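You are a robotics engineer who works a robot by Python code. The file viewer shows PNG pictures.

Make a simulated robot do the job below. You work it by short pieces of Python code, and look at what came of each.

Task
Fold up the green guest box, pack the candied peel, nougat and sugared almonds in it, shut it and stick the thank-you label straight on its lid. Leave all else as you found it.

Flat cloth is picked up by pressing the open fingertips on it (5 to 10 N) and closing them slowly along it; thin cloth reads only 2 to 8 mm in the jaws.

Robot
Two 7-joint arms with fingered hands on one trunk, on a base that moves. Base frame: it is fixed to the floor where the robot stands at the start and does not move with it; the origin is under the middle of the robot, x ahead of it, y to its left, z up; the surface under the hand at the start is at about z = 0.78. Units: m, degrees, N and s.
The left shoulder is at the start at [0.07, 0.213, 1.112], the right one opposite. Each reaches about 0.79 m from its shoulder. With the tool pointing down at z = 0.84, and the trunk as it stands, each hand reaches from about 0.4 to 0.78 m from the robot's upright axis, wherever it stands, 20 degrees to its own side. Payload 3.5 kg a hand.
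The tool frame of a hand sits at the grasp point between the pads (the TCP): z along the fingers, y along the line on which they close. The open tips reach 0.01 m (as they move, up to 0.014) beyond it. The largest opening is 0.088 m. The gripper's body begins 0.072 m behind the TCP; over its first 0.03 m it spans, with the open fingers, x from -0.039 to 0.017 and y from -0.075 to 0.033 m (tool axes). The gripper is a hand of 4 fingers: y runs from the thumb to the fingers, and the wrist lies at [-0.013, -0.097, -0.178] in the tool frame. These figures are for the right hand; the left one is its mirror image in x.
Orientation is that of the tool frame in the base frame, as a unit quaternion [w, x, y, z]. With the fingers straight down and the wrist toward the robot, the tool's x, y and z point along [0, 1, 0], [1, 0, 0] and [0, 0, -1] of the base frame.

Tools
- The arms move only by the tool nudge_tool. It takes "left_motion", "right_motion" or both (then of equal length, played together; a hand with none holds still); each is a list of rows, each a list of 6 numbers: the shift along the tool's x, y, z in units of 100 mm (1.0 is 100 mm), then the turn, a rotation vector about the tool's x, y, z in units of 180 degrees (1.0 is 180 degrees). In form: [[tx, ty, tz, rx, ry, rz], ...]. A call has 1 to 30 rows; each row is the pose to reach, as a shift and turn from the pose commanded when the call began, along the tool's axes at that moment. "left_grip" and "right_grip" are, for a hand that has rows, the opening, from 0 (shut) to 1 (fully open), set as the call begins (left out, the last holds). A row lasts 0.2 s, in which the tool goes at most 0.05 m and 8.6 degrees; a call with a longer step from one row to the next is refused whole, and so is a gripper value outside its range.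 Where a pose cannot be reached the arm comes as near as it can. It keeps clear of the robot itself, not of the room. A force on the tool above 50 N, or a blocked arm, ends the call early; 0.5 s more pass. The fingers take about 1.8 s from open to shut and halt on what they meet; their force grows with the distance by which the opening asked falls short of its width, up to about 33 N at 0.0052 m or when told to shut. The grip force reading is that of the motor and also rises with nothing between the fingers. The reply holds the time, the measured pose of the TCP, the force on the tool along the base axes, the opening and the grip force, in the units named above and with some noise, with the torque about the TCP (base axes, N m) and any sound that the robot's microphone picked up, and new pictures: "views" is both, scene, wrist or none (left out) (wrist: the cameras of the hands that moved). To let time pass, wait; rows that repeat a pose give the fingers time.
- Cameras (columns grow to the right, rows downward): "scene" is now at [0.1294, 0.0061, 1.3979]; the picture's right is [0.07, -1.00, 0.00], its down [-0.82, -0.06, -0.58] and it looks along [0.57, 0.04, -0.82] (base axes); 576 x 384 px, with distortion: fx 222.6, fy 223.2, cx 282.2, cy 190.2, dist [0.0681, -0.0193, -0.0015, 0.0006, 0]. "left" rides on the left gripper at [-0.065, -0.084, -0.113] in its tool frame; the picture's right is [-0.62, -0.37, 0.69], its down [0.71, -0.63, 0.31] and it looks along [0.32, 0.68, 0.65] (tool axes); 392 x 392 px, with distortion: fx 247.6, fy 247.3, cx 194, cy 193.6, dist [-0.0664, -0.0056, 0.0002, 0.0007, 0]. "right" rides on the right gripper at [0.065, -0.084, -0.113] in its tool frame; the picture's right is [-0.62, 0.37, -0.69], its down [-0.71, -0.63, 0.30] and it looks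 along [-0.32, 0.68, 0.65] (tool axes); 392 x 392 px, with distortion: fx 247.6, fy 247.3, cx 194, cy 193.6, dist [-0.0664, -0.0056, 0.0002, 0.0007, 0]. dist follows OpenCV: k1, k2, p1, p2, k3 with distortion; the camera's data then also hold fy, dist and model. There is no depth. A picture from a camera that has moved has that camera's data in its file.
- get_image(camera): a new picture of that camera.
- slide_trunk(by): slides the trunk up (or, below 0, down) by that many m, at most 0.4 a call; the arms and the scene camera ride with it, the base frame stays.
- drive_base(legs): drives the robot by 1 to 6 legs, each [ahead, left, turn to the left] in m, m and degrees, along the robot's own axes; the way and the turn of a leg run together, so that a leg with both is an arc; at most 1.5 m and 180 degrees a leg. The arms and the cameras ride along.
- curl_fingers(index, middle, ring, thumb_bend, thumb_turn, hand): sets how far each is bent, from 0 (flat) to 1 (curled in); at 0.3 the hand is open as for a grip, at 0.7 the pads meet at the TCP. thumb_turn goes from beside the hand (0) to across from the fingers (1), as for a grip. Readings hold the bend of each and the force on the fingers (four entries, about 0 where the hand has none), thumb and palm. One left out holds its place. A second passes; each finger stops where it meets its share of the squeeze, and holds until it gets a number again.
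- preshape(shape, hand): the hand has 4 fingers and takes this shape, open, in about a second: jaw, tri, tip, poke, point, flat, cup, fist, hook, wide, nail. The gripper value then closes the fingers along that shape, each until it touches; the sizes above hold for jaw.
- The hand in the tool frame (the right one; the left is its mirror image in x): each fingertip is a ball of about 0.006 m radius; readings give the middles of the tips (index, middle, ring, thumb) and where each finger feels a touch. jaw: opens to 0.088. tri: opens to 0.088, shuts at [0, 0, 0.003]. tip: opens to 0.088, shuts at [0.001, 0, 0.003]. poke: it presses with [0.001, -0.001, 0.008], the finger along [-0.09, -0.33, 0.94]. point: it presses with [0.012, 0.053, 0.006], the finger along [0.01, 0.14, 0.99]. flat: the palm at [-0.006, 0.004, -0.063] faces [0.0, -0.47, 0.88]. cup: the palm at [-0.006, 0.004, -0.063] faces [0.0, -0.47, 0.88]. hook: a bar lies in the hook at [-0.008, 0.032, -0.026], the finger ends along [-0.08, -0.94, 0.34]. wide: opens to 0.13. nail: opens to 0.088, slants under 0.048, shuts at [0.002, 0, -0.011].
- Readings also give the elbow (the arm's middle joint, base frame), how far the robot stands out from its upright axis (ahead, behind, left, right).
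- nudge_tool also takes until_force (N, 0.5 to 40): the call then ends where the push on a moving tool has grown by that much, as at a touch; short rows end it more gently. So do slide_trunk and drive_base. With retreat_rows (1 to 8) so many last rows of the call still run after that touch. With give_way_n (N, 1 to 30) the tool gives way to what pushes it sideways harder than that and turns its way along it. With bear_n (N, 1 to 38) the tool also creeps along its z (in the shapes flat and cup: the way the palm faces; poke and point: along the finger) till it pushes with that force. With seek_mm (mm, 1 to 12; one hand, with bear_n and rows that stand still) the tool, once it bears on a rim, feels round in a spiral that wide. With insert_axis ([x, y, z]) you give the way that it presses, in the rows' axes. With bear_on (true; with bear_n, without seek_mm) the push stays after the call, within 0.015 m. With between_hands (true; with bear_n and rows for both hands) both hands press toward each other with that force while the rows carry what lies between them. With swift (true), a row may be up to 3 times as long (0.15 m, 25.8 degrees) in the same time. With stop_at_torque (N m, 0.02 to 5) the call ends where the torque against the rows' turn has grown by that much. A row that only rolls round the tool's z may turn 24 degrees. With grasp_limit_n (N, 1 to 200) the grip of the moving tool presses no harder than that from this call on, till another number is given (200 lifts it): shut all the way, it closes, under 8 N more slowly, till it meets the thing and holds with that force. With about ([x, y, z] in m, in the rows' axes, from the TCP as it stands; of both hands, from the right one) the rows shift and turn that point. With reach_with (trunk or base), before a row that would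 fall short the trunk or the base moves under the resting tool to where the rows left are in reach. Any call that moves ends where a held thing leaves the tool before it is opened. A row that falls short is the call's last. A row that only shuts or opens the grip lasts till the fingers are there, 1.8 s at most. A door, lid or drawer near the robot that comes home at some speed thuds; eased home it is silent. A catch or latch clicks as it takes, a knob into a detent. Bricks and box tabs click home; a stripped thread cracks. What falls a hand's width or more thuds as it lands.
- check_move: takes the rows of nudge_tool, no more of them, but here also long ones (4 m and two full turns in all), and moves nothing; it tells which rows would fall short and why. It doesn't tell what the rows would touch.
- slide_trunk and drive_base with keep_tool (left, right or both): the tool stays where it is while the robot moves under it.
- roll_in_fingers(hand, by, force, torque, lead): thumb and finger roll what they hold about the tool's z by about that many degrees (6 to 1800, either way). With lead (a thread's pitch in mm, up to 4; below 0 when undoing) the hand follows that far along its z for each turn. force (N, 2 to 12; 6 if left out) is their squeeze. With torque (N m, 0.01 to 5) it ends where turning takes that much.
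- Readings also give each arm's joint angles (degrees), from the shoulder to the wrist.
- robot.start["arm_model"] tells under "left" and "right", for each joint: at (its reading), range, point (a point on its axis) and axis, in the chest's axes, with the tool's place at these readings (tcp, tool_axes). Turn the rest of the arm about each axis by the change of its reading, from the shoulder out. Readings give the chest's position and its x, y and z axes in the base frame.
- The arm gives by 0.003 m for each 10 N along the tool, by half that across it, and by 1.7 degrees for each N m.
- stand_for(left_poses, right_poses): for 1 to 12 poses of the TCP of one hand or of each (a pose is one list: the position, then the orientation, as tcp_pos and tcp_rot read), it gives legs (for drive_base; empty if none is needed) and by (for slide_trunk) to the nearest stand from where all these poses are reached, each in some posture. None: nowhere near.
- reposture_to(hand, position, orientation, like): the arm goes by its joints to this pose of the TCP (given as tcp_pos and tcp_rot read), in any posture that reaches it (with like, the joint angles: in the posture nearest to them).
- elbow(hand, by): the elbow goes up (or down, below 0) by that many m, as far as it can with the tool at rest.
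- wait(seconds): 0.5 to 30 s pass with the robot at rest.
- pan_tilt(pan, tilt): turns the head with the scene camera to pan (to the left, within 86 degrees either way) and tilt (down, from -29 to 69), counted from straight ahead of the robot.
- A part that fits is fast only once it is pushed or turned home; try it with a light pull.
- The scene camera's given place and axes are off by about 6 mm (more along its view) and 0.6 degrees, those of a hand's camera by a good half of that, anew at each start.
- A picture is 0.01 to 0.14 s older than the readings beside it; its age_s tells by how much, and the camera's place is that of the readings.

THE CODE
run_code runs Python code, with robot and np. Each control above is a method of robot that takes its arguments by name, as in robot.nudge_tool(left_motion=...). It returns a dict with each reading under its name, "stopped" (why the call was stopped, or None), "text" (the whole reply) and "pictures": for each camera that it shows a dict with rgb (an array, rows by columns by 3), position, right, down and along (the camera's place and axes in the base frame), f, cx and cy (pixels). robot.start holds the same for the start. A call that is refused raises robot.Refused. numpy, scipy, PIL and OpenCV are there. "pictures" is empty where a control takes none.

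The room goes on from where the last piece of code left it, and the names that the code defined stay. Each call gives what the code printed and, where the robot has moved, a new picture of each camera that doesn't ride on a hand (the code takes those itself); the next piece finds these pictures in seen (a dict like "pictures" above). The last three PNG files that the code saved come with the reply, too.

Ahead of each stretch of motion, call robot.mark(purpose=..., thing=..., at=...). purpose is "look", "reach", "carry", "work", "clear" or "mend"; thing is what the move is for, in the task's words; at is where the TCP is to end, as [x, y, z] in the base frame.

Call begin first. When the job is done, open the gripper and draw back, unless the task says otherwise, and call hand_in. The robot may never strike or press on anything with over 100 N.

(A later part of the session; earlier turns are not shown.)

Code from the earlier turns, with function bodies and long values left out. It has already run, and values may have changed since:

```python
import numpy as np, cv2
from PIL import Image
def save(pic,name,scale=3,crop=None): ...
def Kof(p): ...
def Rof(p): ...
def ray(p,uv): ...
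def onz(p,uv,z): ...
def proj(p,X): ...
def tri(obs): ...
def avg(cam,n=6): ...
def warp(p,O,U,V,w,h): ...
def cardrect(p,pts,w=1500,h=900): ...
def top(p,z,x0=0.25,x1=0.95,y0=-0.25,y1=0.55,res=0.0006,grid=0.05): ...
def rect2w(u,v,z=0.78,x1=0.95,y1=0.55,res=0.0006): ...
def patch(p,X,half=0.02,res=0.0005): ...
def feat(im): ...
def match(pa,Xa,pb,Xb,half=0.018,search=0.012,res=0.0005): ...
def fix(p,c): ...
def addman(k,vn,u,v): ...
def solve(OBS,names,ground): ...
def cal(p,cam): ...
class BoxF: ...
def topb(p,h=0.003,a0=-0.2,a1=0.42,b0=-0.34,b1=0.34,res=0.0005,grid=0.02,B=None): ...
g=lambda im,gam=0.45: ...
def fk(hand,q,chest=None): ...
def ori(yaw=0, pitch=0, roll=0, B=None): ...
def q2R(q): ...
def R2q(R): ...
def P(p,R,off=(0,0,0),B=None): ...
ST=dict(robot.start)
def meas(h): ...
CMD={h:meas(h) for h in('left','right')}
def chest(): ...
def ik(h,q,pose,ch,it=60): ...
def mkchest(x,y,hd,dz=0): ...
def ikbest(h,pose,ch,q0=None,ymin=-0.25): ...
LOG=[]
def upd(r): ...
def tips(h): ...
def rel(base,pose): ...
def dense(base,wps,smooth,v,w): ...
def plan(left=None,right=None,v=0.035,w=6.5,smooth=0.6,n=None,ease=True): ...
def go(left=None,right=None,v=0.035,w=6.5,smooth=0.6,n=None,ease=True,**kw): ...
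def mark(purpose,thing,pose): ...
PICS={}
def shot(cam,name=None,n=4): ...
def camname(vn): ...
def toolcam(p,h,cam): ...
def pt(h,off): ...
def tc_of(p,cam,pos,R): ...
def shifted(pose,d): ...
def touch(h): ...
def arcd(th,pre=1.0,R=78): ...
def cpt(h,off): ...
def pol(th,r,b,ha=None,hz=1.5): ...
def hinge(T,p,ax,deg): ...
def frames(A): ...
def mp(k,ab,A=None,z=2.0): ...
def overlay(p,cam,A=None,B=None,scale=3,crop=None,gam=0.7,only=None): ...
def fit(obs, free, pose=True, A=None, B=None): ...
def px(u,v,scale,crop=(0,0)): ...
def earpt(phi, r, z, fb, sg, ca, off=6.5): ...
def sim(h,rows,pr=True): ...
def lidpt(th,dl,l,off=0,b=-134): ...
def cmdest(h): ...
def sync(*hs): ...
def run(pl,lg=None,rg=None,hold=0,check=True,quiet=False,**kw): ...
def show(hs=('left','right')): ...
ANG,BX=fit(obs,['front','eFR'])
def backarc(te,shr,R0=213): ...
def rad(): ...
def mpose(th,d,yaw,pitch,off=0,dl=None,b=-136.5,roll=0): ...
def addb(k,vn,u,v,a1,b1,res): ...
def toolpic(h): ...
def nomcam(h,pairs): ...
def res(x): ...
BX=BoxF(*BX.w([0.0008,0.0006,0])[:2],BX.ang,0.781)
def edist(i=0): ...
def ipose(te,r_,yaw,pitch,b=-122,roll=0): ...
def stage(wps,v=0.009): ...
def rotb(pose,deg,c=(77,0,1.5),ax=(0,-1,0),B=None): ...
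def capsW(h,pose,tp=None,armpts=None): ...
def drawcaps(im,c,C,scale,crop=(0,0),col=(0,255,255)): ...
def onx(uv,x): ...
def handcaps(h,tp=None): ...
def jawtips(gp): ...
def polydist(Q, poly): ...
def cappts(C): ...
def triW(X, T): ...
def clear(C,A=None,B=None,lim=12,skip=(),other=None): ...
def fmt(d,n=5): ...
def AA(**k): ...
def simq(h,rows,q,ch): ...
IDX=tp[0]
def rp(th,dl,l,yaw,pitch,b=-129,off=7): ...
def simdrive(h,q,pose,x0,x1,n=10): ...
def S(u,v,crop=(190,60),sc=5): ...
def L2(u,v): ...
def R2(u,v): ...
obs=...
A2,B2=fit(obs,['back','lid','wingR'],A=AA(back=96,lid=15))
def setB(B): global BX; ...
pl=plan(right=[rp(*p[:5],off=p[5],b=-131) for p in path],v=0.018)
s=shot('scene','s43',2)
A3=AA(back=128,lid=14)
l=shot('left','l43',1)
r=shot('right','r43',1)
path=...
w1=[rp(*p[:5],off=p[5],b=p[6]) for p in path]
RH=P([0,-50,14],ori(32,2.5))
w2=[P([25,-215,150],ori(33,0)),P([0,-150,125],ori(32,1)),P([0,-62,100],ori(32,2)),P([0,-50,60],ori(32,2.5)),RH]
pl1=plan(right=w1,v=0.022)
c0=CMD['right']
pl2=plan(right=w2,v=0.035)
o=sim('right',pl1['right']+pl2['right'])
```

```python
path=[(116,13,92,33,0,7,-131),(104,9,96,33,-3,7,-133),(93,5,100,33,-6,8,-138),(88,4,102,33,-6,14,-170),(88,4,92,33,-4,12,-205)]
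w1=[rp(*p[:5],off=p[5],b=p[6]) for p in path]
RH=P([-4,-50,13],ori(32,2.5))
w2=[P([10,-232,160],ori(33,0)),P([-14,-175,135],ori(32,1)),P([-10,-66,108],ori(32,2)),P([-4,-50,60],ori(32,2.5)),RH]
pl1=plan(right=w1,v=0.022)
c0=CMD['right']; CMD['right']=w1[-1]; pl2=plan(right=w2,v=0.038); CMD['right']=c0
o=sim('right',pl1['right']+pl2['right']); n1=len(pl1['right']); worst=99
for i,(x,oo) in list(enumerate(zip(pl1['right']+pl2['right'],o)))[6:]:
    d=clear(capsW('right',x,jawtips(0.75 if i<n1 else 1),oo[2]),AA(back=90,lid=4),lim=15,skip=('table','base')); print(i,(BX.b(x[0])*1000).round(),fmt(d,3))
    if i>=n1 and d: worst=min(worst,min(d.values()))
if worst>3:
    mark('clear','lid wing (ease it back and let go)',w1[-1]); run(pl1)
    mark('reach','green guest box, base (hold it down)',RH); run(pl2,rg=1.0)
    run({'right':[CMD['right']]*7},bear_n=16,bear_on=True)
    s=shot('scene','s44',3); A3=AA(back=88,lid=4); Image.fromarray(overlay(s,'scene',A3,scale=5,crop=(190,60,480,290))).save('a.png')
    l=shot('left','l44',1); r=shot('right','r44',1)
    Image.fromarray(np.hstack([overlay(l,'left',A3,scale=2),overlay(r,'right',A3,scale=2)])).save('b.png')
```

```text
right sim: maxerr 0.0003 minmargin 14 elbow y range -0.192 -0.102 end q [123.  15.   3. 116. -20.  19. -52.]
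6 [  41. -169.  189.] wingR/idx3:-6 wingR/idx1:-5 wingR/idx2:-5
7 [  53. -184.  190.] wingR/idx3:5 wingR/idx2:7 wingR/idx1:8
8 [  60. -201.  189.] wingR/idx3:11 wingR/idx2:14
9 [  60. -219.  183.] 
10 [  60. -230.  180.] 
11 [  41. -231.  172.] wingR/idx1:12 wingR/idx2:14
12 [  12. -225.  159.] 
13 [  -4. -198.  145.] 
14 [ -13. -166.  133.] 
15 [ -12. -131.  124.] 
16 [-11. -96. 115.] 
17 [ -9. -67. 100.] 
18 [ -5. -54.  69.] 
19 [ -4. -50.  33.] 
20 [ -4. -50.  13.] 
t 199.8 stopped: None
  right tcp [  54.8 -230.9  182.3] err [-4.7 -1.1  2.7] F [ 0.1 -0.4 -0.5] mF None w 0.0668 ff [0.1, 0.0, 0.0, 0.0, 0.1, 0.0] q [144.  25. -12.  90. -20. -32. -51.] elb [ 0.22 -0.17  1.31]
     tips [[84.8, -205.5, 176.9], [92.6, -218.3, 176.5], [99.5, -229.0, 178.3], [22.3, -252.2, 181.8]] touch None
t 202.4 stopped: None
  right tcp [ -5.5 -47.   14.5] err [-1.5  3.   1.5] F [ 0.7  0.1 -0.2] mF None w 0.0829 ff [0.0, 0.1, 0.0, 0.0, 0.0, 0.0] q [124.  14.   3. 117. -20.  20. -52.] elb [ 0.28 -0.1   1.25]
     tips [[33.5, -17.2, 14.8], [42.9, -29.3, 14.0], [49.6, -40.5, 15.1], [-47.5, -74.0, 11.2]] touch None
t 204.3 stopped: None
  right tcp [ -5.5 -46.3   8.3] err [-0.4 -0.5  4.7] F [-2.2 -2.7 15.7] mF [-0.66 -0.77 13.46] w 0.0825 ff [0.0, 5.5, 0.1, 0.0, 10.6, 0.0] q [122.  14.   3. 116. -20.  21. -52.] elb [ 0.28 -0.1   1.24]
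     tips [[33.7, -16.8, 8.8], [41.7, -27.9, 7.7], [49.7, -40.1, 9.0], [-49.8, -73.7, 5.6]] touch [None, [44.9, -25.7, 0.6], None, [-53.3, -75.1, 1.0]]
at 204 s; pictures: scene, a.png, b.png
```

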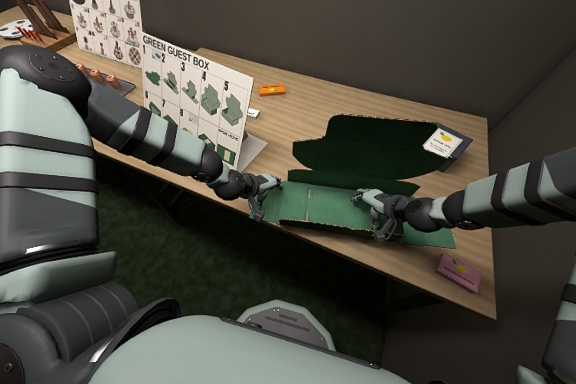

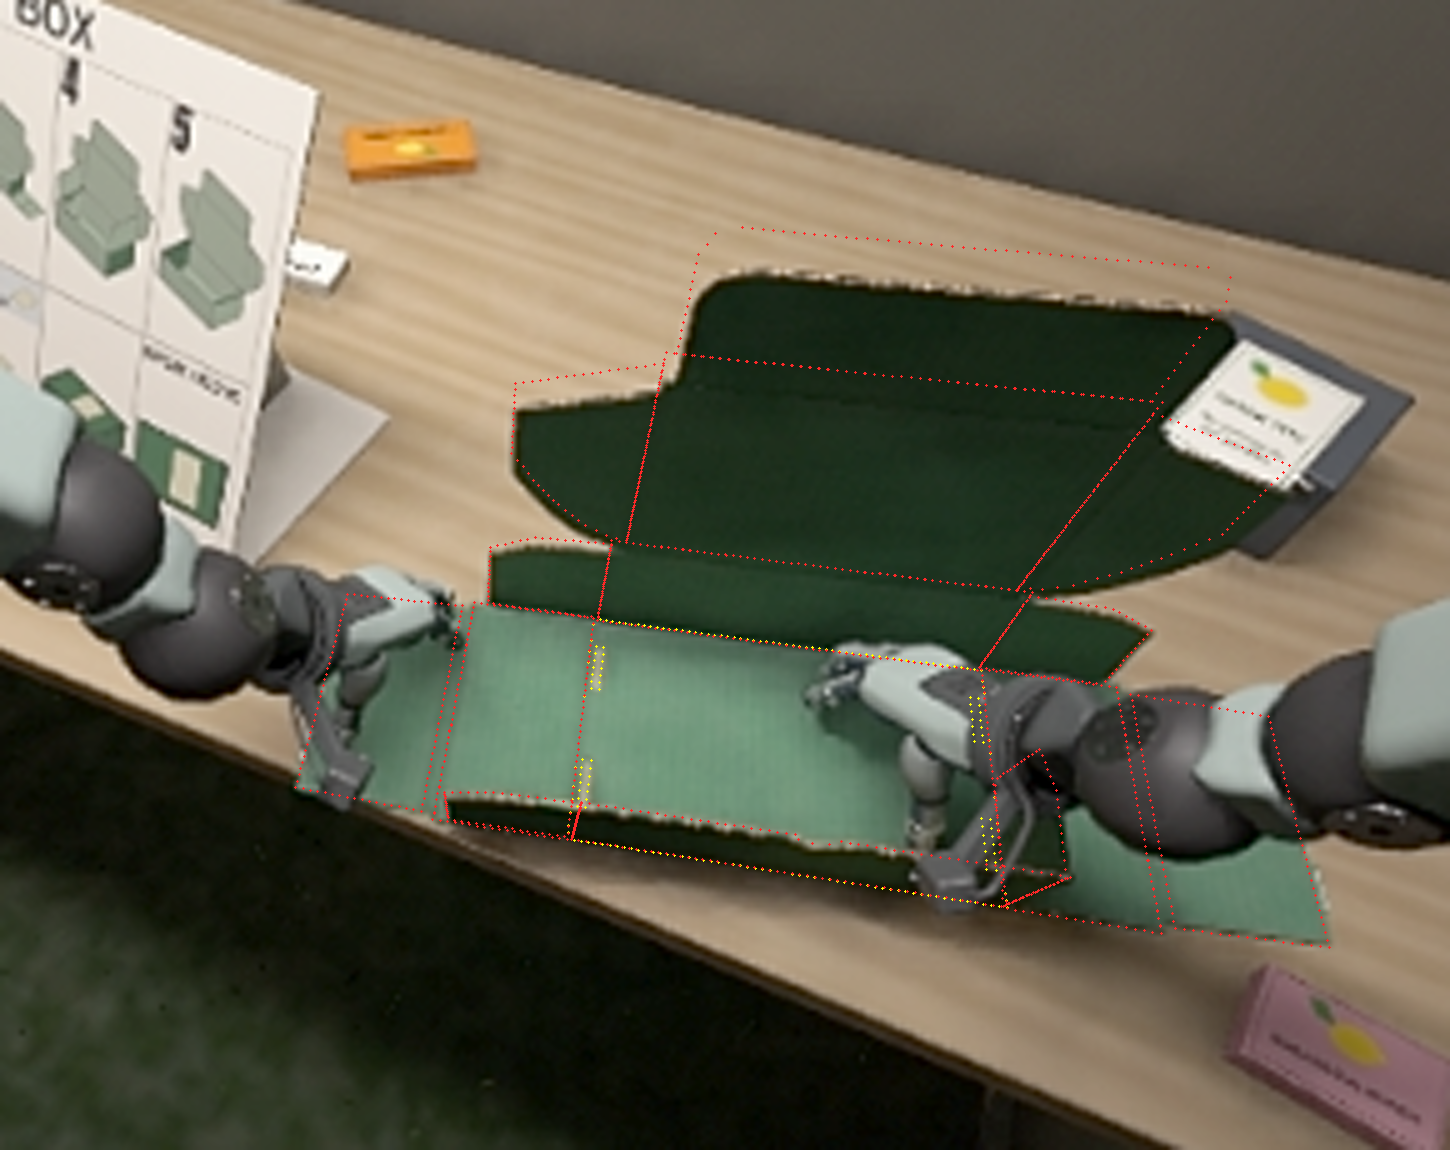

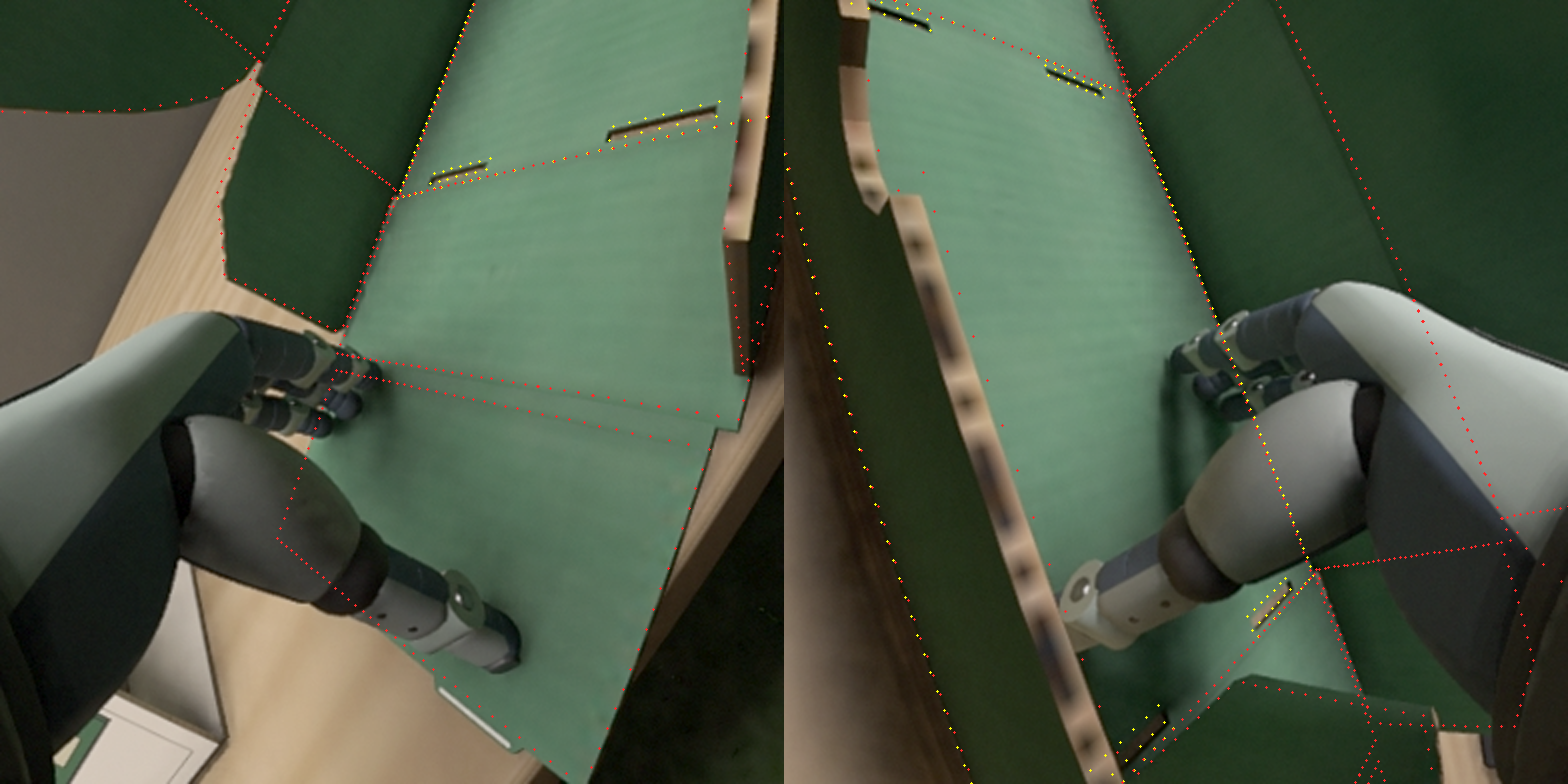

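```python
s,l,r=PICS['s44'],PICS['l44'],PICS['r44']
obs=[(s,'scene','s2R',(-70.5,-281),S(1327,943)),(s,'scene','s2L',(-70.5,281),S(299,790)),
(s,'scene','eBR',(136,-189),S(1150,633)),(s,'scene','eBL',(136,189),S(492,553)),(s,'scene','wingL',(274,179),S(517,410)),
(s,'scene','eFL',(-136,189),S(448,803)),(s,'scene','lid',(305,109),S(672,385)),
(l,'left','sideL',(-77.5,198),L2(741,432)),(l,'left','eBL',(83,189),L2(335,331)),(l,'left','eBL',(136,189),L2(227,279)),(l,'left','back',(156,117.5),L2(260,86)),(l,'left','eFL',(-136,189),L2(724,238)),
(r,'right','eFR',(-136,-189),R2(1436,708)),(r,'right','base',(77,-119),R2(1316,572))]
A2,B2=fit(obs,['back','lid','front'],A=AA(back=90,lid=6))
setB(B2); ANG.update(A2); print(BX.o,BX.ang)
for x in LOG:
    for h in('left','right'):
        if x.get(h+'_shape')=='nail': print(h,x[h+'_grip_width'],(np.array(x[h+'_fingertips'])*1000).round().tolist(),x[h+'_bend'])
```

```text
fit {'back': np.float64(92.7), 'lid': np.float64(4.6), 'front': np.float64(79.3)} dpose [1.1 1.6 0.2] res [0.3 1.2 0.3 1.2 2.1 2.1 2.7 3.7 1.3 0.5 4.1 2.  4.8 2.5]
[0.39785298 0.11034659 0.781     ] 15.112496453243654
right 0.0875 [[0.0, 50.0, 2.0], [-7.0, -2.0, -38.0], [-21.0, -6.0, -41.0], [-0.0, -50.0, 1.0]] [0.3, 0.92, 0.91, 0.33, 0.97]
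right 0.0385 [[1.0, 24.0, -10.0], [-7.0, -4.0, -39.0], [-21.0, -7.0, -45.0], [1.0, -26.0, -11.0]] [0.61, 0.93, 0.95, 0.39, 1.0]
right 0.0385 [[1.0, 24.0, -10.0], [-7.0, -4.0, -39.0], [-21.0, -7.0, -45.0], [1.0, -26.0, -11.0]] [0.61, 0.93, 0.95, 0.39, 1.0]
right 0.0385 [[1.0, 24.0, -10.0], [-7.0, -4.0, -39.0], [-21.0, -7.0, -45.0], [1.0, -26.0, -11.0]] [0.61, 0.93, 0.95, 0.39, 1.0]
right 0.0385 [[1.0, 24.0, -10.0], [-7.0, -4.0, -39.0], [-21.0, -7.0, -45.0], [1.0, -26.0, -11.0]] [0.61, 0.93, 0.95, 0.39, 1.0]
right 0.0385 [[1.0, 24.0, -10.0], [-7.0, -4.0, -39.0], [-21.0, -7.0, -45.0], [1.0, -26.0, -11.0]] [0.61, 0.93, 0.95, 0.39, 1.0]
right 0.0375 [[1.0, 24.0, -10.0], [-7.0, -4.0, -39.0], [-21.0, -7.0, -45.0], [1.0, -25.0, -11.0]] [0.61, 0.93, 0.95, 0.41, 1.0]
right 0.0375 [[1.0, 24.0, -10.0], [-7.0, -4.0, -39.0], [-21.0, -7.0, -45.0], [1.0, -27.0, -10.0]] [0.61, 0.93, 0.95, 0.4, 1.0]
right 0.037 [[1.0, 24.0, -10.0], [-7.0, -4.0, -39.0], [-21.0, -7.0, -45.0], [1.0, -25.0, -11.0]] [0.61, 0.93, 0.95, 0.41, 1.0]
right 0.037 [[1.0, 24.0, -10.0], [-7.0, -4.0, -39.0], [-21.0, -7.0, -45.0], [1.0, -25.0, -11.0]] [0.61, 0.93, 0.95, 0.41, 1.0]
right 0.037 [[1.0, 24.0, -10.0], [-7.0, -4.0, -39.0], [-21.0, -7.0, -45.0], [1.0, -25.0, -11.0]] [0.61, 0.93, 0.95, 0.41, 1.0]
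right 0.0372 [[1.0, 24.0, -10.0], [-7.0, -4.0, -39.0], [-21.0, -7.0, -45.0], [1.0, -25.0, -11.0]] [0.61, 0.93, 0.95, 0.41, 1.0]
right 0.0377 [[1.0, 24.0, -10.0], [-7.0, -4.0, -39.0], [-21.0, -7.0, -45.0], [0.0, -26.0, -11.0]] [0.61, 0.93, 0.95, 0.4, 1.0]
right 0.0367 [[1.0, 24.0, -10.0], [-7.0, -4.0, -39.0], [-21.0, -7.0, -45.0], [3.0, -25.0, -12.0]] [0.61, 0.93, 0.95, 0.42, 1.0]
right 0.0364 [[1.0, 24.0, -10.0], [-7.0, -4.0, -39.0], [-21.0, -7.0, -45.0], [2.0, -25.0, -11.0]] [0.61, 0.93, 0.95, 0.42, 1.0]
right 0.0371 [[1.0, 24.0, -10.0], [-7.0, -4.0, -39.0], [-21.0, -7.0, -45.0], [3.0, -24.0, -12.0]] [0.61, 0.93, 0.95, 0.43, 1.0]
right 0.0373 [[1.0, 24.0, -10.0], [-7.0, -4.0, -39.0], [-21.0, -7.0, -45.0], [1.0, -26.0, -12.0]] [0.61, 0.93, 0.95, 0.41, 1.0]
right 0.0357 [[1.0, 24.0, -10.0], [-7.0, -4.0, -39.0], [-21.0, -7.0, -45.0], [2.0, -25.0, -11.0]] [0.61, 0.93, 0.95, 0.42, 1.0]
right 0.0357 [[1.0, 24.0, -10.0], [-7.0, -4.0, -39.0], [-21.0, -7.0, -45.0], [0.0, -24.0, -11.0]] [0.61, 0.93, 0.95, 0.42, 1.0]
right 0.037 [[1.0, 24.0, -10.0], [-7.0, -4.0, -39.0], [-21.0, -7.0, -45.0], [0.0, -26.0, -12.0]] [0.61, 0.93, 0.95, 0.41, 1.0]
right 0.0373 [[1.0, 24.0, -10.0], [-7.0, -4.0, -39.0], [-21.0, -7.0, -45.0], [0.0, -26.0, -12.0]] [0.61, 0.93, 0.95, 0.41, 1.0]
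right 0.0373 [[1.0, 24.0, -10.0], [-7.0, -4.0, -39.0], [-21.0, -7.0, -45.0], [0.0, -26.0, -12.0]] [0.61, 0.93, 0.95, 0.41, 1.0]
right 0.0373 [[1.0, 24.0, -10.0], [-7.0, -4.0, -39.0], [-21.0, -7.0, -45.0], [0.0, -26.0, -12.0]] [0.61, 0.93, 0.95, 0.41, 1.0]
right 0.0373 [[1.0, 24.0, -10.0], [-7.0, -4.0, -39.0], [-21.0, -7.0, -45.0], [0.0, -26.0, -12.0]] [0.61, 0.93, 0.95, 0.41, 1.0]
right 0.0373 [[1.0, 24.0, -10.0], [-7.0, -4.0, -39.0], [-21.0, -7.0, -45.0], [0.0, -26.0, -12.0]] [0.61, 0.93, 0.95, 0.41, 1.0]
right 0.0373 [[1.0, 24.0, -10.0], [-7.0, -4.0, -39.0], [-21.0, -7.0, -45.0], [0.0, -26.0, -12.0]] [0.61, 0.93, 0.95, 0.41, 1.0]
right 0.0373 [[1.0, 24.0, -10.0], [-7.0, -4.0, -39.0], [-21.0, -7.0, -45.0], [0.0, -26.0, -12.0]] [0.61, 0.93, 0.95, 0.41, 1.0]
right 0.0373 [[1.0, 24.0, -10.0], [-7.0, -4.0, -39.0], [-21.0, -7.0, -45.0], [0.0, -26.0, -12.0]] [0.61, 0.93, 0.95, 0.41, 1.0]
right 0.0373 [[1.0, 24.0, -11.0], [-7.0, -4.0, -39.0], [-21.0, -7.0, -45.0], [0.0, -26.0, -12.0]] [0.62, 0.93, 0.95, 0.41, 1.0]
right 0.0378 [[-0.0, 25.0, -10.0], [-7.0, -4.0, -39.0], [-21.0, -7.0, -45.0], [0.0, -26.0, -12.0]] [0.6, 0.93, 0.95, 0.41, 1.0]
right 0.0381 [[1.0, 25.0, -11.0], [-7.0, -4.0, -39.0], [-21.0, -7.0, -45.0], [0.0, -26.0, -12.0]] [0.61, 0.93, 0.95, 0.41, 1.0]
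right 0.037 [[0.0, 24.0, -10.0], [-7.0, -4.0, -39.0], [-21.0, -7.0, -45.0], [0.0, -26.0, -12.0]] [0.61, 0.93, 0.95, 0.41, 1.0]
right 0.0367 [[1.0, 24.0, -11.0], [-7.0, -3.0, -40.0], [-21.0, -7.0, -45.0], [1.0, -25.0, -11.0]] [0.62, 0.93, 0.95, 0.42, 1.0]
at 204 s; pictures: none, as the robot has not moved
```

```python
NO=np.array([[0,50,2],[-7,-2,-38],[-21,-6,-41],[0,-50,1.]]); N42=np.array([[1,24.5,-10.5],[-7,-4,-39],[-21,-7,-45],[0.7,-25.5,-11.2]])
def mir(h,v): return np.array(v,float)*np.array([1 if h=='right' else -1,1,1])
def earp(k,phi,hh,r,off=6.3,**kw):
    fb=-1 if k[1]=='F' else 1; sg=1 if k[2]=='L' else -1
    return mp(k,(fb*(77+hh),sg*(117.5+r)),AA(**{k:phi},**kw),z=-off)[0]
RC=lambda: capsW('right',meas('right'),None,fk('right',ST['right_joint angles'],chest())[2])
sync('left')
FE=[(ph,P(earp('eFL',ph,56,52),ori(yw,0),NO[3])) for ph,yw in((0,-35),(25,-36),(50,-38),(75,-40),(100,-42),(116,-43),(130,-44))]
BE=[(ph,P(earp('eBL',ph,hh,r,back=bk),ori(yw,pi,ro),NO[0])) for ph,yw,pi,ro,hh,r,bk in((0,-35,20,0,48,58,91),(25,-42,18,0,48,56,93),(50,-50,15,0,50,54,93),(75,-58,12,0,52,52,92),(100,-66,10,0,54,52,90),(116,-70,10,0,55,52,88),(130,-74,10,0,55,52,87))]
for ph,x in FE: print('F',ph,(BX.b(x[0])*1000).round(),fmt(clear(capsW('left',x,NO),AA(eFL=ph),other=RC()),4))
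for ph,x in BE: print('B',ph,(BX.b(x[0])*1000).round(),fmt(clear(capsW('left',x,NO),AA(eFL=90,eBL=ph),other=RC()),4))
for yw in(-40,-55,-70):
  for pi in (15,30,40):
    for ro in (0,-15):
        x=P(earp('eBL',0,48,58),ori(yw,pi,ro),NO[0]); d=clear(capsW('left',x,NO),AA(eFL=90),lim=20,skip=(('eBL','idx3'),)); q,e,m=ikbest('left',x,chest(),ST['left_joint angles'],ymin=-9)
        print(yw,pi,ro,fmt(d,3),round(e,1),round(m),q.round())
for yw in(-60,-75,-90):
    x=P([0,288,8],ori(yw,8),N42[3]); q,e=ik('left',ST['left_joint angles'],x,chest()); print(yw,q.round(),round(e,4),fmt(clear(capsW('left',x,N42,fk('left',q,chest())[2]),lim=40,skip=('table','s2L','s1L')),3))
```

```text
F 0 [-54. 141.  56.] eFL/th2:-8 eFL/th3:-6 eFL/th1:10
F 25 [-32. 139.  60.] eFL/th2:-9 eFL/th3:-6
F 50 [-14. 126.  64.] eFL/th2:-8 eFL/th3:-5
F 75 [ -2. 106.  67.] eFL/th2:-6 eFL/th3:-3
F 100 [ 1. 83. 67.] eFL/th2:-4 eFL/th3:-2
F 116 [-2. 68. 67.] eFL/th2:-2 eFL/th3:-0
F 130 [-7. 55. 66.] eFL/th2:-1 eFL/th3:0
B 0 [ 45. 203.  34.] eBL/idx2:-6 eBL/idx3:-4 eBL/idx1:4 s2L/th3:8
B 25 [ 22. 204.  35.] eBL/idx2:-6 eBL/idx3:-3 eBL/idx1:6 s2L/th3:10
B 50 [  7. 196.  39.] eBL/idx2:-2 eBL/idx3:-1 eBL/idx1:9
B 75 [  1. 180.  43.] eBL/idx2:0 eBL/idx3:0 eBL/idx1:12
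B 100 [  4. 161.  49.] eBL/idx3:-0 eBL/idx2:1
B 116 [ 12. 148.  52.] eBL/idx3:-2 eBL/idx2:-0
B 130 [ 21. 138.  52.] eBL/idx3:-4 eBL/idx2:-2 wingL/palm:5 wingL/ring1:7
-40 15 0 eBL/idx2:-7 eBL/idx1:5 eBL/mid1:16 0.0 28 [113.  36.  28. 116.  -7.  27. -68.]
-40 15 -15 eBL/idx2:-4 eBL/idx1:7 eBL/mid1:16 0.0 33 [110.  42.  31. 111. -10.  12. -63.]
-40 30 0 eBL/idx2:-8 s2L/th3:-6 table/th3:-6 0.0 30 [ 98.  42.  29. 114. -35.  29. -94.]
-40 30 -15 eBL/idx2:-7 s2L/th3:-6 table/th3:-4 0.0 34 [ 96.  46.  32. 110. -33.  19. -80.]
-40 40 0 table/th2:-9 s2L/th2:-9 eBL/idx2:-8 0.0 32 [  85.   43.   34.  108.  -52.   24. -106.]
-40 40 -15 s2L/th2:-9 table/th2:-8 eBL/idx2:-8 0.0 35 [ 83.  45.  36. 106. -49.  18. -90.]
-55 15 0 eBL/idx2:-6 eBL/idx1:6 s2L/th3:17 0.0 36 [113.  38.  27. 108. -12.   6. -80.]
-55 15 -15 eBL/idx2:-2 eBL/idx1:8 s2L/th3:17 0.0 44 [108.  41.  30. 100. -13. -10. -70.]
-55 30 0 eBL/idx2:-8 s2L/th3:-6 table/th3:-6 0.0 40 [ 99.  44.  29. 104. -32.   5. -93.]
-55 30 -15 s2L/th3:-6 eBL/idx2:-5 table/th3:-4 0.0 45 [ 97.  45.  32.  99. -31.  -5. -79.]
-55 40 0 table/th2:-9 s2L/th2:-9 eBL/idx2:-8 0.0 38 [ 88.  45.  32.  98. -46.   1. -98.]
-55 40 -15 s2L/th2:-9 table/th2:-8 eBL/idx2:-7 0.0 40 [ 86.  46.  35.  95. -44.  -4. -83.]
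-70 15 0 eBL/idx2:-5 eBL/idx1:7 s2L/th3:17 0.0 48 [110.  37.  27.  96. -15. -15. -87.]
-70 15 -15 eBL/idx2:-1 eBL/idx1:9 card/ring_:15 0.0 59 [105.  36.  30.  85. -16. -31. -74.]
-70 30 0 s2L/th3:-6 eBL/idx2:-6 table/th3:-6 0.0 51 [ 98.  41.  29.  90. -33. -17. -91.]
-70 30 -15 s2L/th3:-6 table/th3:-4 eBL/idx2:-3 0.0 53 [ 94.  42.  35.  84. -31. -28. -77.]
-70 40 0 table/th2:-9 s2L/th2:-9 eBL/idx2:-7 0.0 39 [ 87.  42.  34.  83. -45. -21. -91.]
-70 40 -15 s2L/th2:-9 table/th2:-8 s2L/th3:-6 0.0 41 [ 83.  43.  39.  80. -43. -27. -77.]
-60 [113.  43.  22. 110.  -9.   1. -88.] 0.0 sideL/idx2:36 sideL/idx3:38 sideL/idx1:40
-75 [112.  41.  21. 104. -10. -14. -97.] 0.0 sideL/idx2:32 sideL/idx3:33 sideL/idx1:37
-90 [ 111.   37.   20.   98.  -12.  -28. -104.] 0.0001 sideL/idx2:31 sideL/idx3:32 sideL/idx1:36
at 204 s; pictures: none, as the robot has not moved
```

```python
sync('left')
pre=P(earp('eFL',0,56,52,off=22),ori(-35,0),NO[3])
mark('reach','green guest box, left front ear',pre)
go(left=[shifted(CMD['left'],[-8,0,38])],quiet=True)
r=robot.preshape(shape='nail',hand='left'); upd(r); sync('left')
w0=[P([-100,215,56],ori(-35,0),NO[3]),pre]
pl=plan(left=w0,v=0.03); 
print([fmt(clear(capsW('left',x,NO),other=RC()),2) for x in pl['left']])
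run(pl,quiet=True)
mark('work','green guest box, left front ear (fold it in)',FE[-1][1])
pl=plan(left=[x for ph,x in FE],v=0.015); sim('left',pl['left'])
run(pl,hold=4)
l=shot('left','l45',1); s=shot('scene','s45',1); A3=AA(eFL=130)
Image.fromarray(overlay(s,'scene',A3,scale=5,crop=(190,60,480,290))).save('a.png'); Image.fromarray(overlay(l,'left',A3,scale=2)).save('b.png')
```

```text
['', '', '', 'eFL/th2:5 eFL/th3:8', 'eFL/th2:3 eFL/th1:6']
left sim: maxerr 0.0002 minmargin 14 elbow y range 0.392 0.443 end q [119.   4.  46. 109.  25.  17. -29.]
t 212.4 stopped: None
  left tcp [-6.3 55.2 65.3] err [ 1.1 -0.1 -0.6] F [1.3 1.1 0.1] mF [0.19 1.15 0.23] w 0.0818 ff [0.0, 0.0, 0.0, 0.0, 0.9, 0.0] q [120.   4.  46. 109.  24.  16. -29.] elb [0.2  0.39 1.24]
     tips [[28.8, 22.2, 63.2], [-3.2, 62.2, 105.0], [3.8, 74.7, 111.2], [-42.6, 90.1, 64.2]] touch [None, None, None, [-46.1, 84.8, 66.9]]
at 213 s; pictures: scene, a.png, b.png
```

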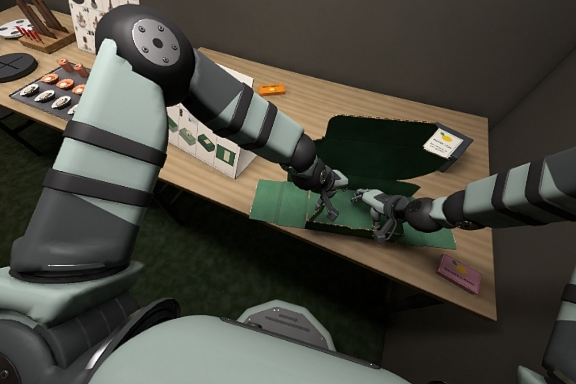

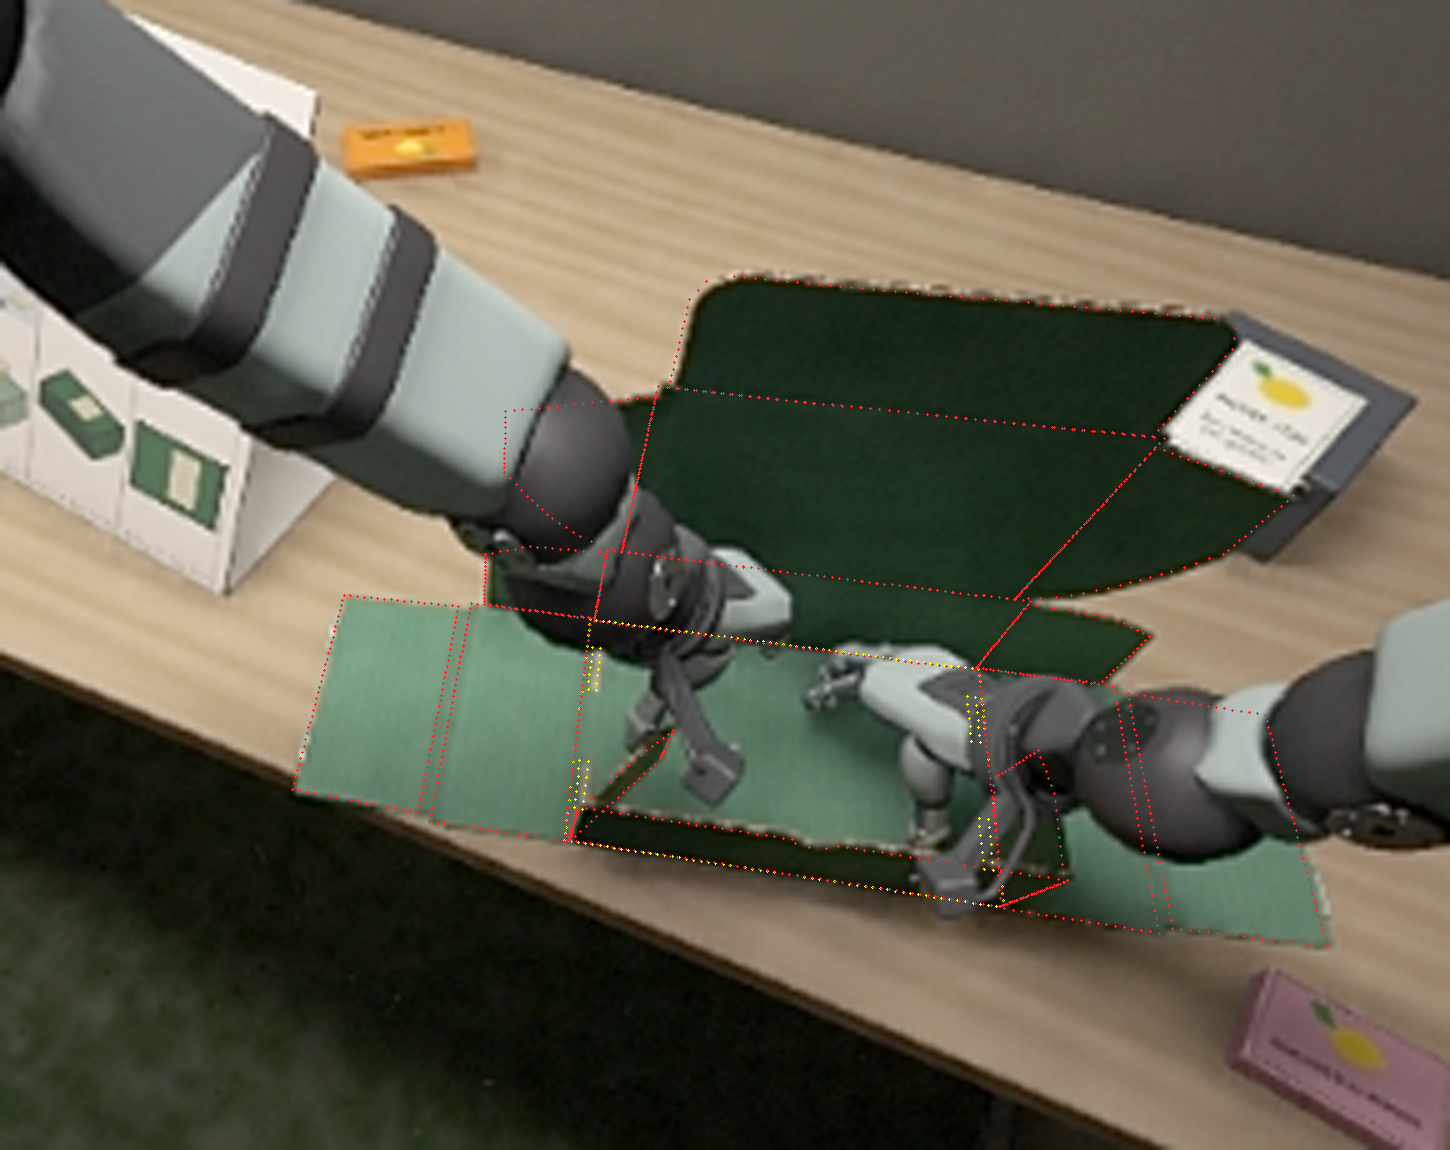

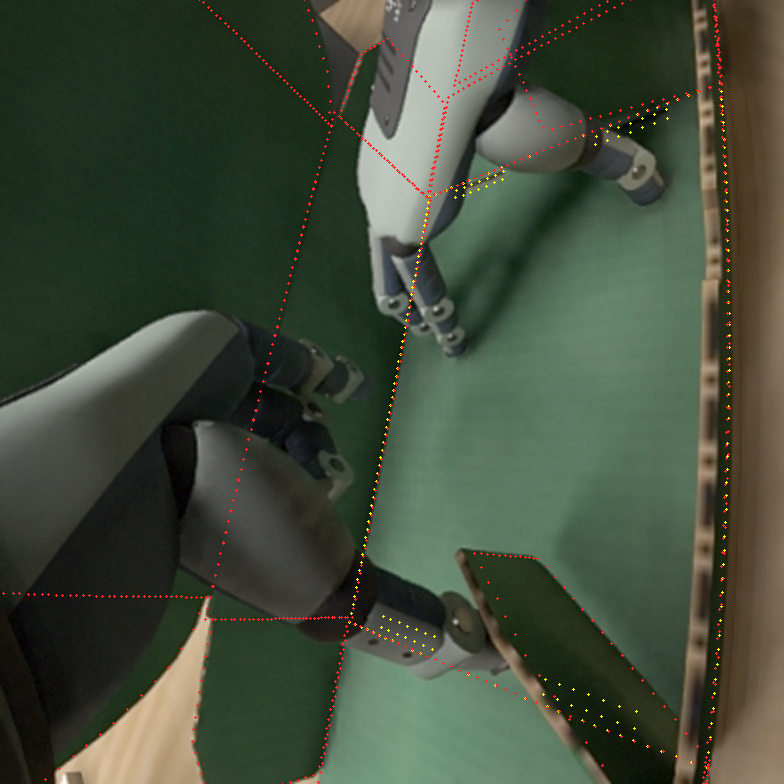

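```python
ANG['eFL']=92
BE=[(ph,P(earp('eBL',ph,hh,r,back=bk),ori(yw,pi,ro),NO[0])) for ph,yw,pi,ro,hh,r,bk in((0,-55,15,-15,48,59,92),(25,-56,15,-12,48,56,94),(50,-58,14,-6,49,54,93),(75,-60,12,0,51,52,92),(100,-63,11,5,53,52,90),(116,-66,11,8,54,52,89),(130,-68,11,10,54,52,88))]
w0=[P(earp('eFL',100,56,52,off=7),ori(-43,0),NO[3]),P([36,125,64],ori(-48,7,-5),NO[0]),P([45,213,56],ori(-55,15,-15),NO[0]),P([92,212,51],ori(-55,15,-15),NO[0]),P([94,180,50],ori(-55,15,-15),NO[0])]
pl=plan(left=w0,v=0.03,smooth=0.4); o=sim('left',pl['left'])
ds=[clear(capsW('left',x,NO,oo[2]),other=RC()) for x,oo in zip(pl['left'],o)]; print([fmt(d,2) for d in ds])
for ph,x in BE: print('B',ph,fmt(clear(capsW('left',x,NO),AA(eBL=ph),other=RC()),4))
if min([min(d.values()) for d in ds[3:] if d]+[99])>1:
    mark('reach','green guest box, left back ear',w0[-1]); run(pl,quiet=True)
    mark('work','green guest box, left back ear (fold it in)',BE[-1][1])
    pl=plan(left=[x for ph,x in BE],v=0.014); sim('left',pl['left'])
    run(pl,hold=4)
    l=shot('left','l46',1); s=shot('scene','s46',1); r=shot('right','r46',1); A3=AA(eBL=130,back=88)
    Image.fromarray(overlay(s,'scene',A3,scale=5,crop=(190,60,480,290))).save('a.png'); Image.fromarray(np.hstack([overlay(l,'left',A3,scale=2),overlay(r,'right',A3,scale=2)])).save('b.png')
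```

```text
left sim: maxerr 0.0003 minmargin 26 elbow y range 0.401 0.588 end q [108.  40.  30.  97. -13. -12. -69.]
['eFL/th3:5 eFL/th2:5', 'eFL/th2:2 eFL/th3:6', '', '', '', '', '', '', '', 'eBL/idx3:12 eBL/idx2:12', 'eBL/idx2:9 eBL/idx3:11']
B 0 eBL/idx2:-2 eBL/idx3:0 eBL/idx1:8
B 25 eBL/idx2:-2 eBL/idx3:-1 eBL/idx1:8
B 50 eBL/idx2:-0 eBL/idx3:-0 eBL/idx1:10
B 75 eBL/idx2:0 eBL/idx3:0 eBL/idx1:11
B 100 eBL/idx3:-0 eBL/idx2:0
B 116 eBL/idx3:-2 eBL/idx2:0
B 130 eBL/idx3:-3 eBL/idx2:0
left sim: maxerr 0.0003 minmargin 26 elbow y range 0.503 0.568 end q [115.  26.  32. 114.  -5.  15. -84.]
t 219.4 stopped: None
  left tcp [ 20.6 143.2  47. ] err [ 3.8  6.8 -2.6] F [ 1.3 13.9 -1.6] mF [ 3.42 14.78 -0.42] w 0.083 ff [12.9, 0.0, 0.0, 0.0, 0.0, 5.7] q [116.  27.  32. 115.  -6.  14. -84.] elb [0.17 0.51 1.2 ]
     tips [[36.3, 95.9, 54.0], [17.3, 153.4, 86.0], [27.3, 162.7, 93.5], [3.2, 189.2, 35.9]] touch [[18.2, 118.4, 105.4], None, None, None]
at 220 s; pictures: scene, a.png, b.png
```

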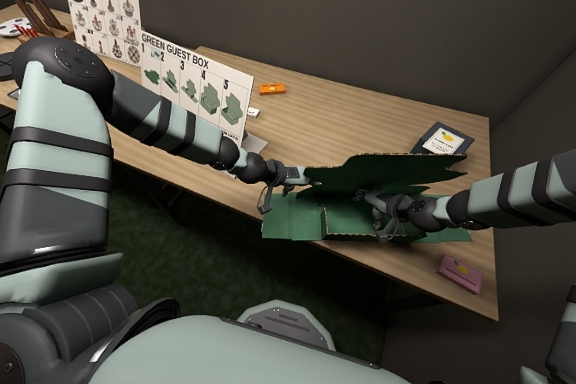

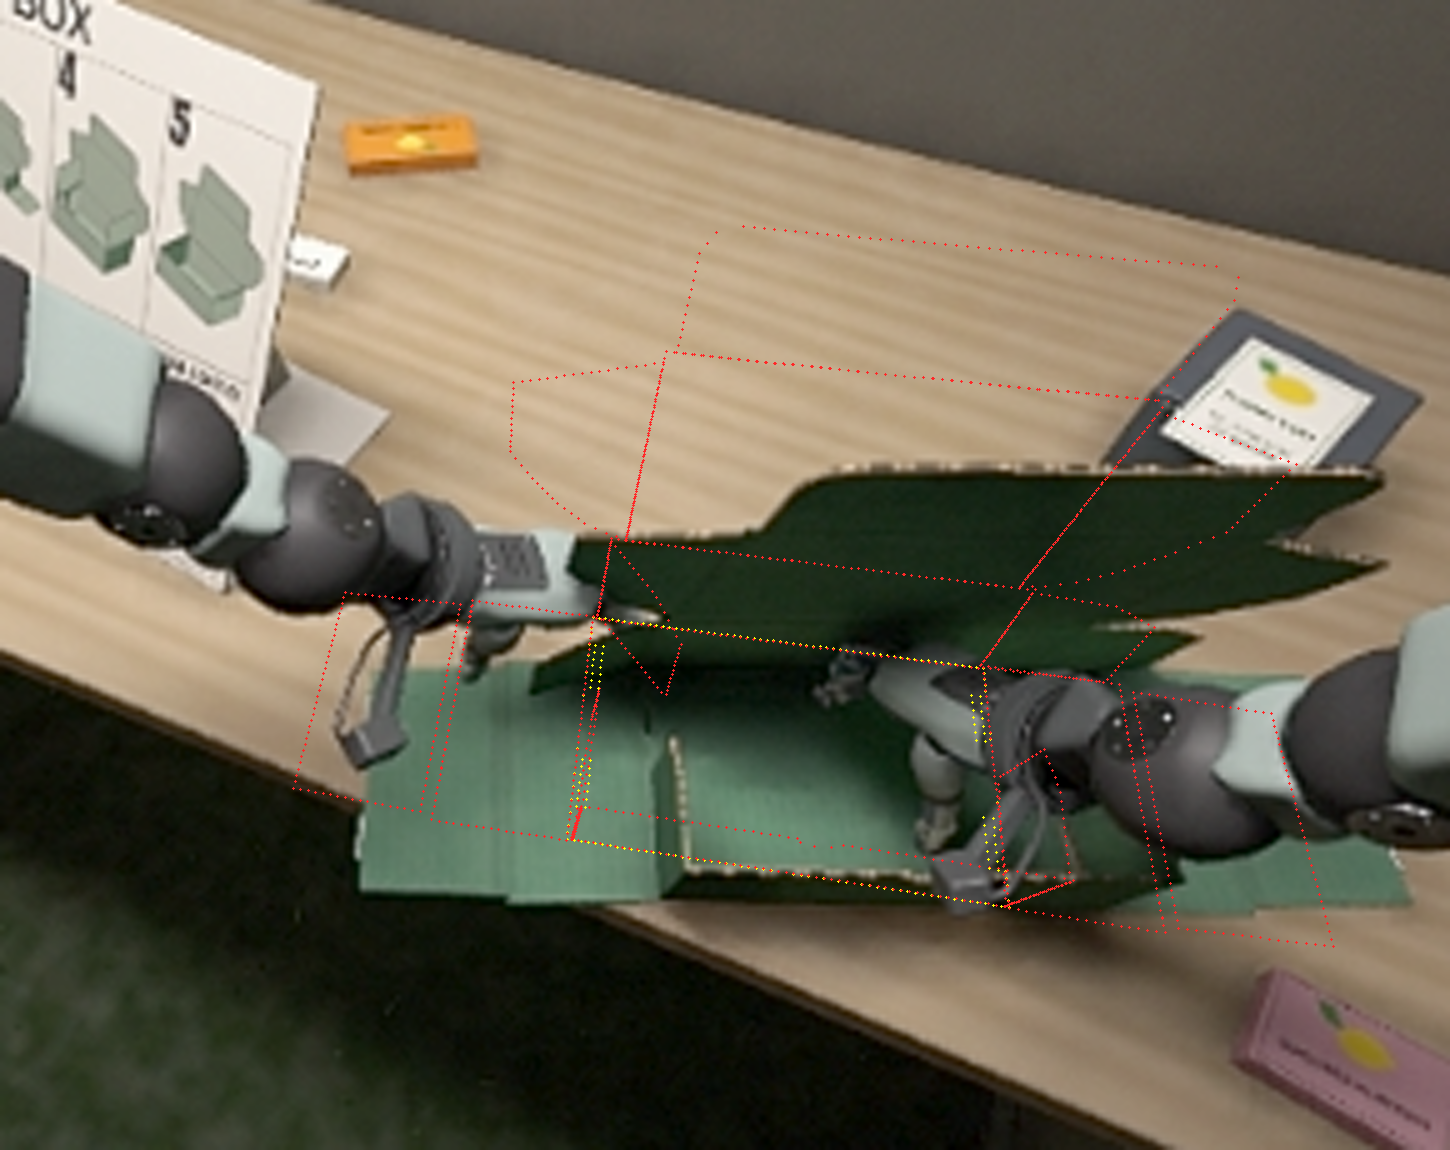

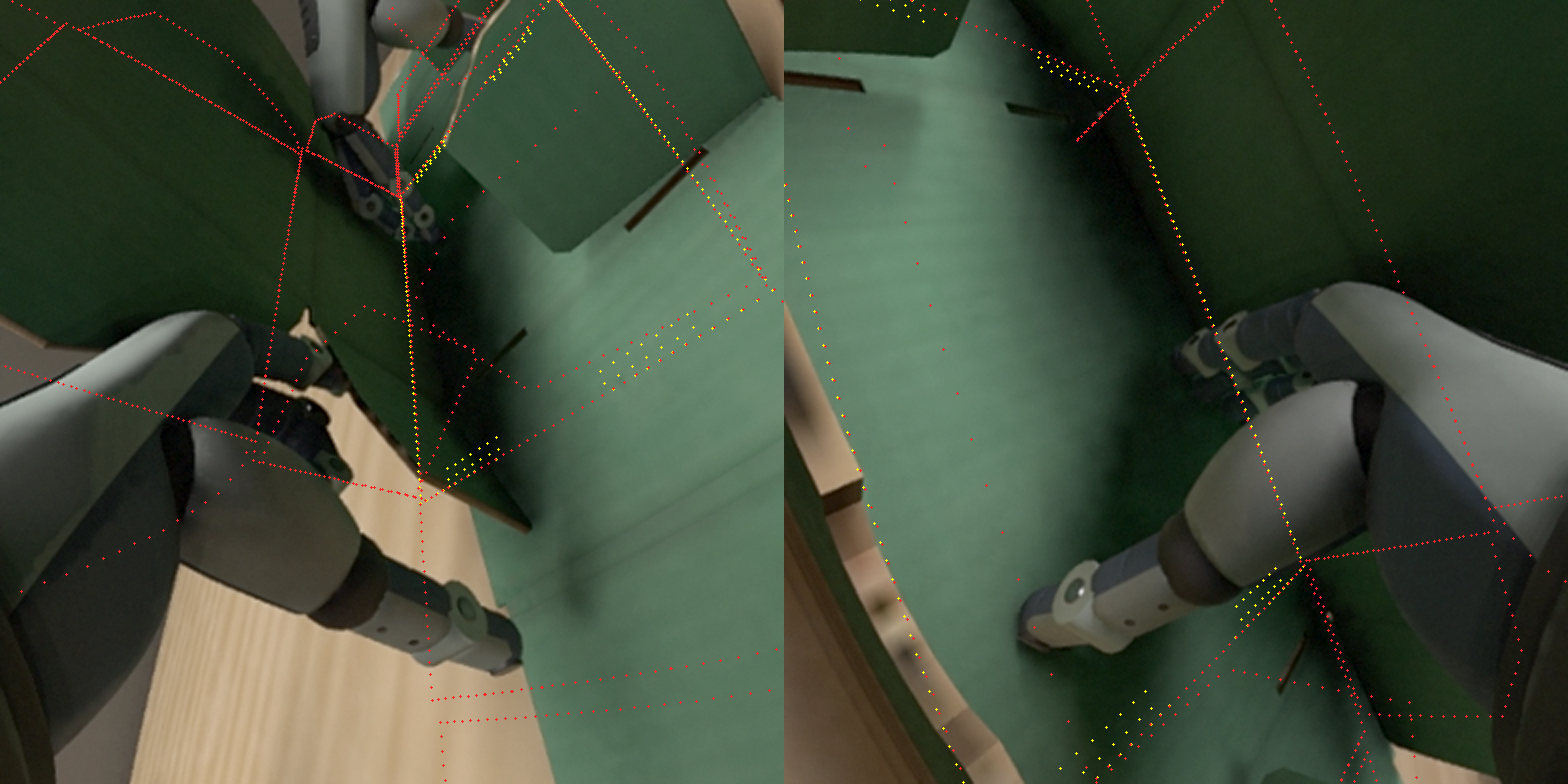

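```python
s,l,r=PICS['s46'],PICS['l46'],PICS['r46']
obs=[(s,'scene','s2L',(-70.5,281),S(360,890)),(s,'scene','sideL',(-77.5,198),S(508,902)),(s,'scene','s2R',(-70.5,-281),S(1410,902)),(s,'scene','sideR',(-77.5,-198),S(1253,915)),
(s,'scene','wingR',(274,-179),S(1385,565)),(s,'scene','wingL',(274,179),S(573,540)),(s,'scene','eBR',(136,-189),S(1202,638)),(s,'scene','eBL',(83,189),S(532,692)),(s,'scene','front',(-155,117.5),S(688,872)),
(l,'left','eBL',(83,189),L2(530,528)),(l,'left','eBL',(136,189),L2(420,480)),(l,'left','lid',(157,110),L2(306,310)),(l,'left','eFL',(-83,189),L2(555,251)),(l,'left','sideL',(77.5,198),L2(500,605))]
B0=BoxF(*BX.w([-0.02,-0.045,0])[:2],BX.ang+7,0.781)
A2,B2=fit(obs,['back','lid','front','eBL','eFL','wingL'],A=AA(back=105,lid=6,eBL=30),B=B0)
print(B2.o,B2.ang)
Image.fromarray(overlay(s,'scene',A2,B2,scale=5,crop=(190,60,480,290))).save('a.png'); Image.fromarray(np.hstack([overlay(l,'left',A2,B2,scale=2),overlay(r,'right',A2,B2,scale=2)])).save('b.png')
print(fmt(clear(capsW('left',meas('left')),A2,B2),8)); print(fmt(clear(RC(),A2,B2),8)); show()
```

```text
fit {'back': np.float64(101.1), 'lid': np.float64(12.4), 'front': np.float64(78.4), 'eBL': np.float64(18.3), 'eFL': np.float64(91.2), 'wingL': np.float64(-8.4)} dpose [10.4  5.1  1.5] res [1.2 0.9 0.6 0.6 0.7 0.8 1.7 0.3 0.6 1.1 1.5 4.4 1.4 4.7]
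[0.39796182 0.07029354 0.781     ] 23.591535135439752
eBL/idx2:-8 wingL/palm:-6 eBL/idx3:-6 wingL/mid1:-2 wingL/idx1:-1 wingL/idx2:1 eBL/idx1:1 back/idx3:3
base/th3:1 base/mid3:2 table/th3:3 base/idx3:3 table/mid3:4 back/ring1:4 back/ring2:5 base/ring3:5
t 219.4 stopped: None
  left tcp [ 20.6 143.2  47. ] err [ 3.8  6.8 -2.6] F [ 1.3 13.9 -1.6] mF [ 3.42 14.78 -0.42] w 0.083 ff [12.9, 0.0, 0.0, 0.0, 0.0, 5.7] q [116.  27.  32. 115.  -6.  14. -84.] elb [0.17 0.51 1.2 ]
     tips [[36.3, 95.9, 54.0], [17.3, 153.4, 86.0], [27.3, 162.7, 93.5], [3.2, 189.2, 35.9]] touch [[18.2, 118.4, 105.4], None, None, None]
  right tcp [ -5.4 -51.7  10.8] err [ 0.9 -4.3  7.2] F [-0.  -8.6 15.5] mF [-2.62 -9.73 14.19] w 0.08 ff [0.0, 8.8, 0.5, 0.0, 11.3, 0.1] q [124.  14.   3. 117. -20.  20. -52.] elb [ 0.28 -0.1   1.24]
     tips [[33.7, -22.2, 11.1], [41.5, -33.5, 9.7], [50.9, -44.3, 13.1], [-50.0, -76.7, 8.9]] touch [None, [42.3, -27.7, 3.6], [51.9, -46.6, 51.0], [-55.4, -76.9, 3.5]]
at 220 s; pictures: a.png, b.png
```

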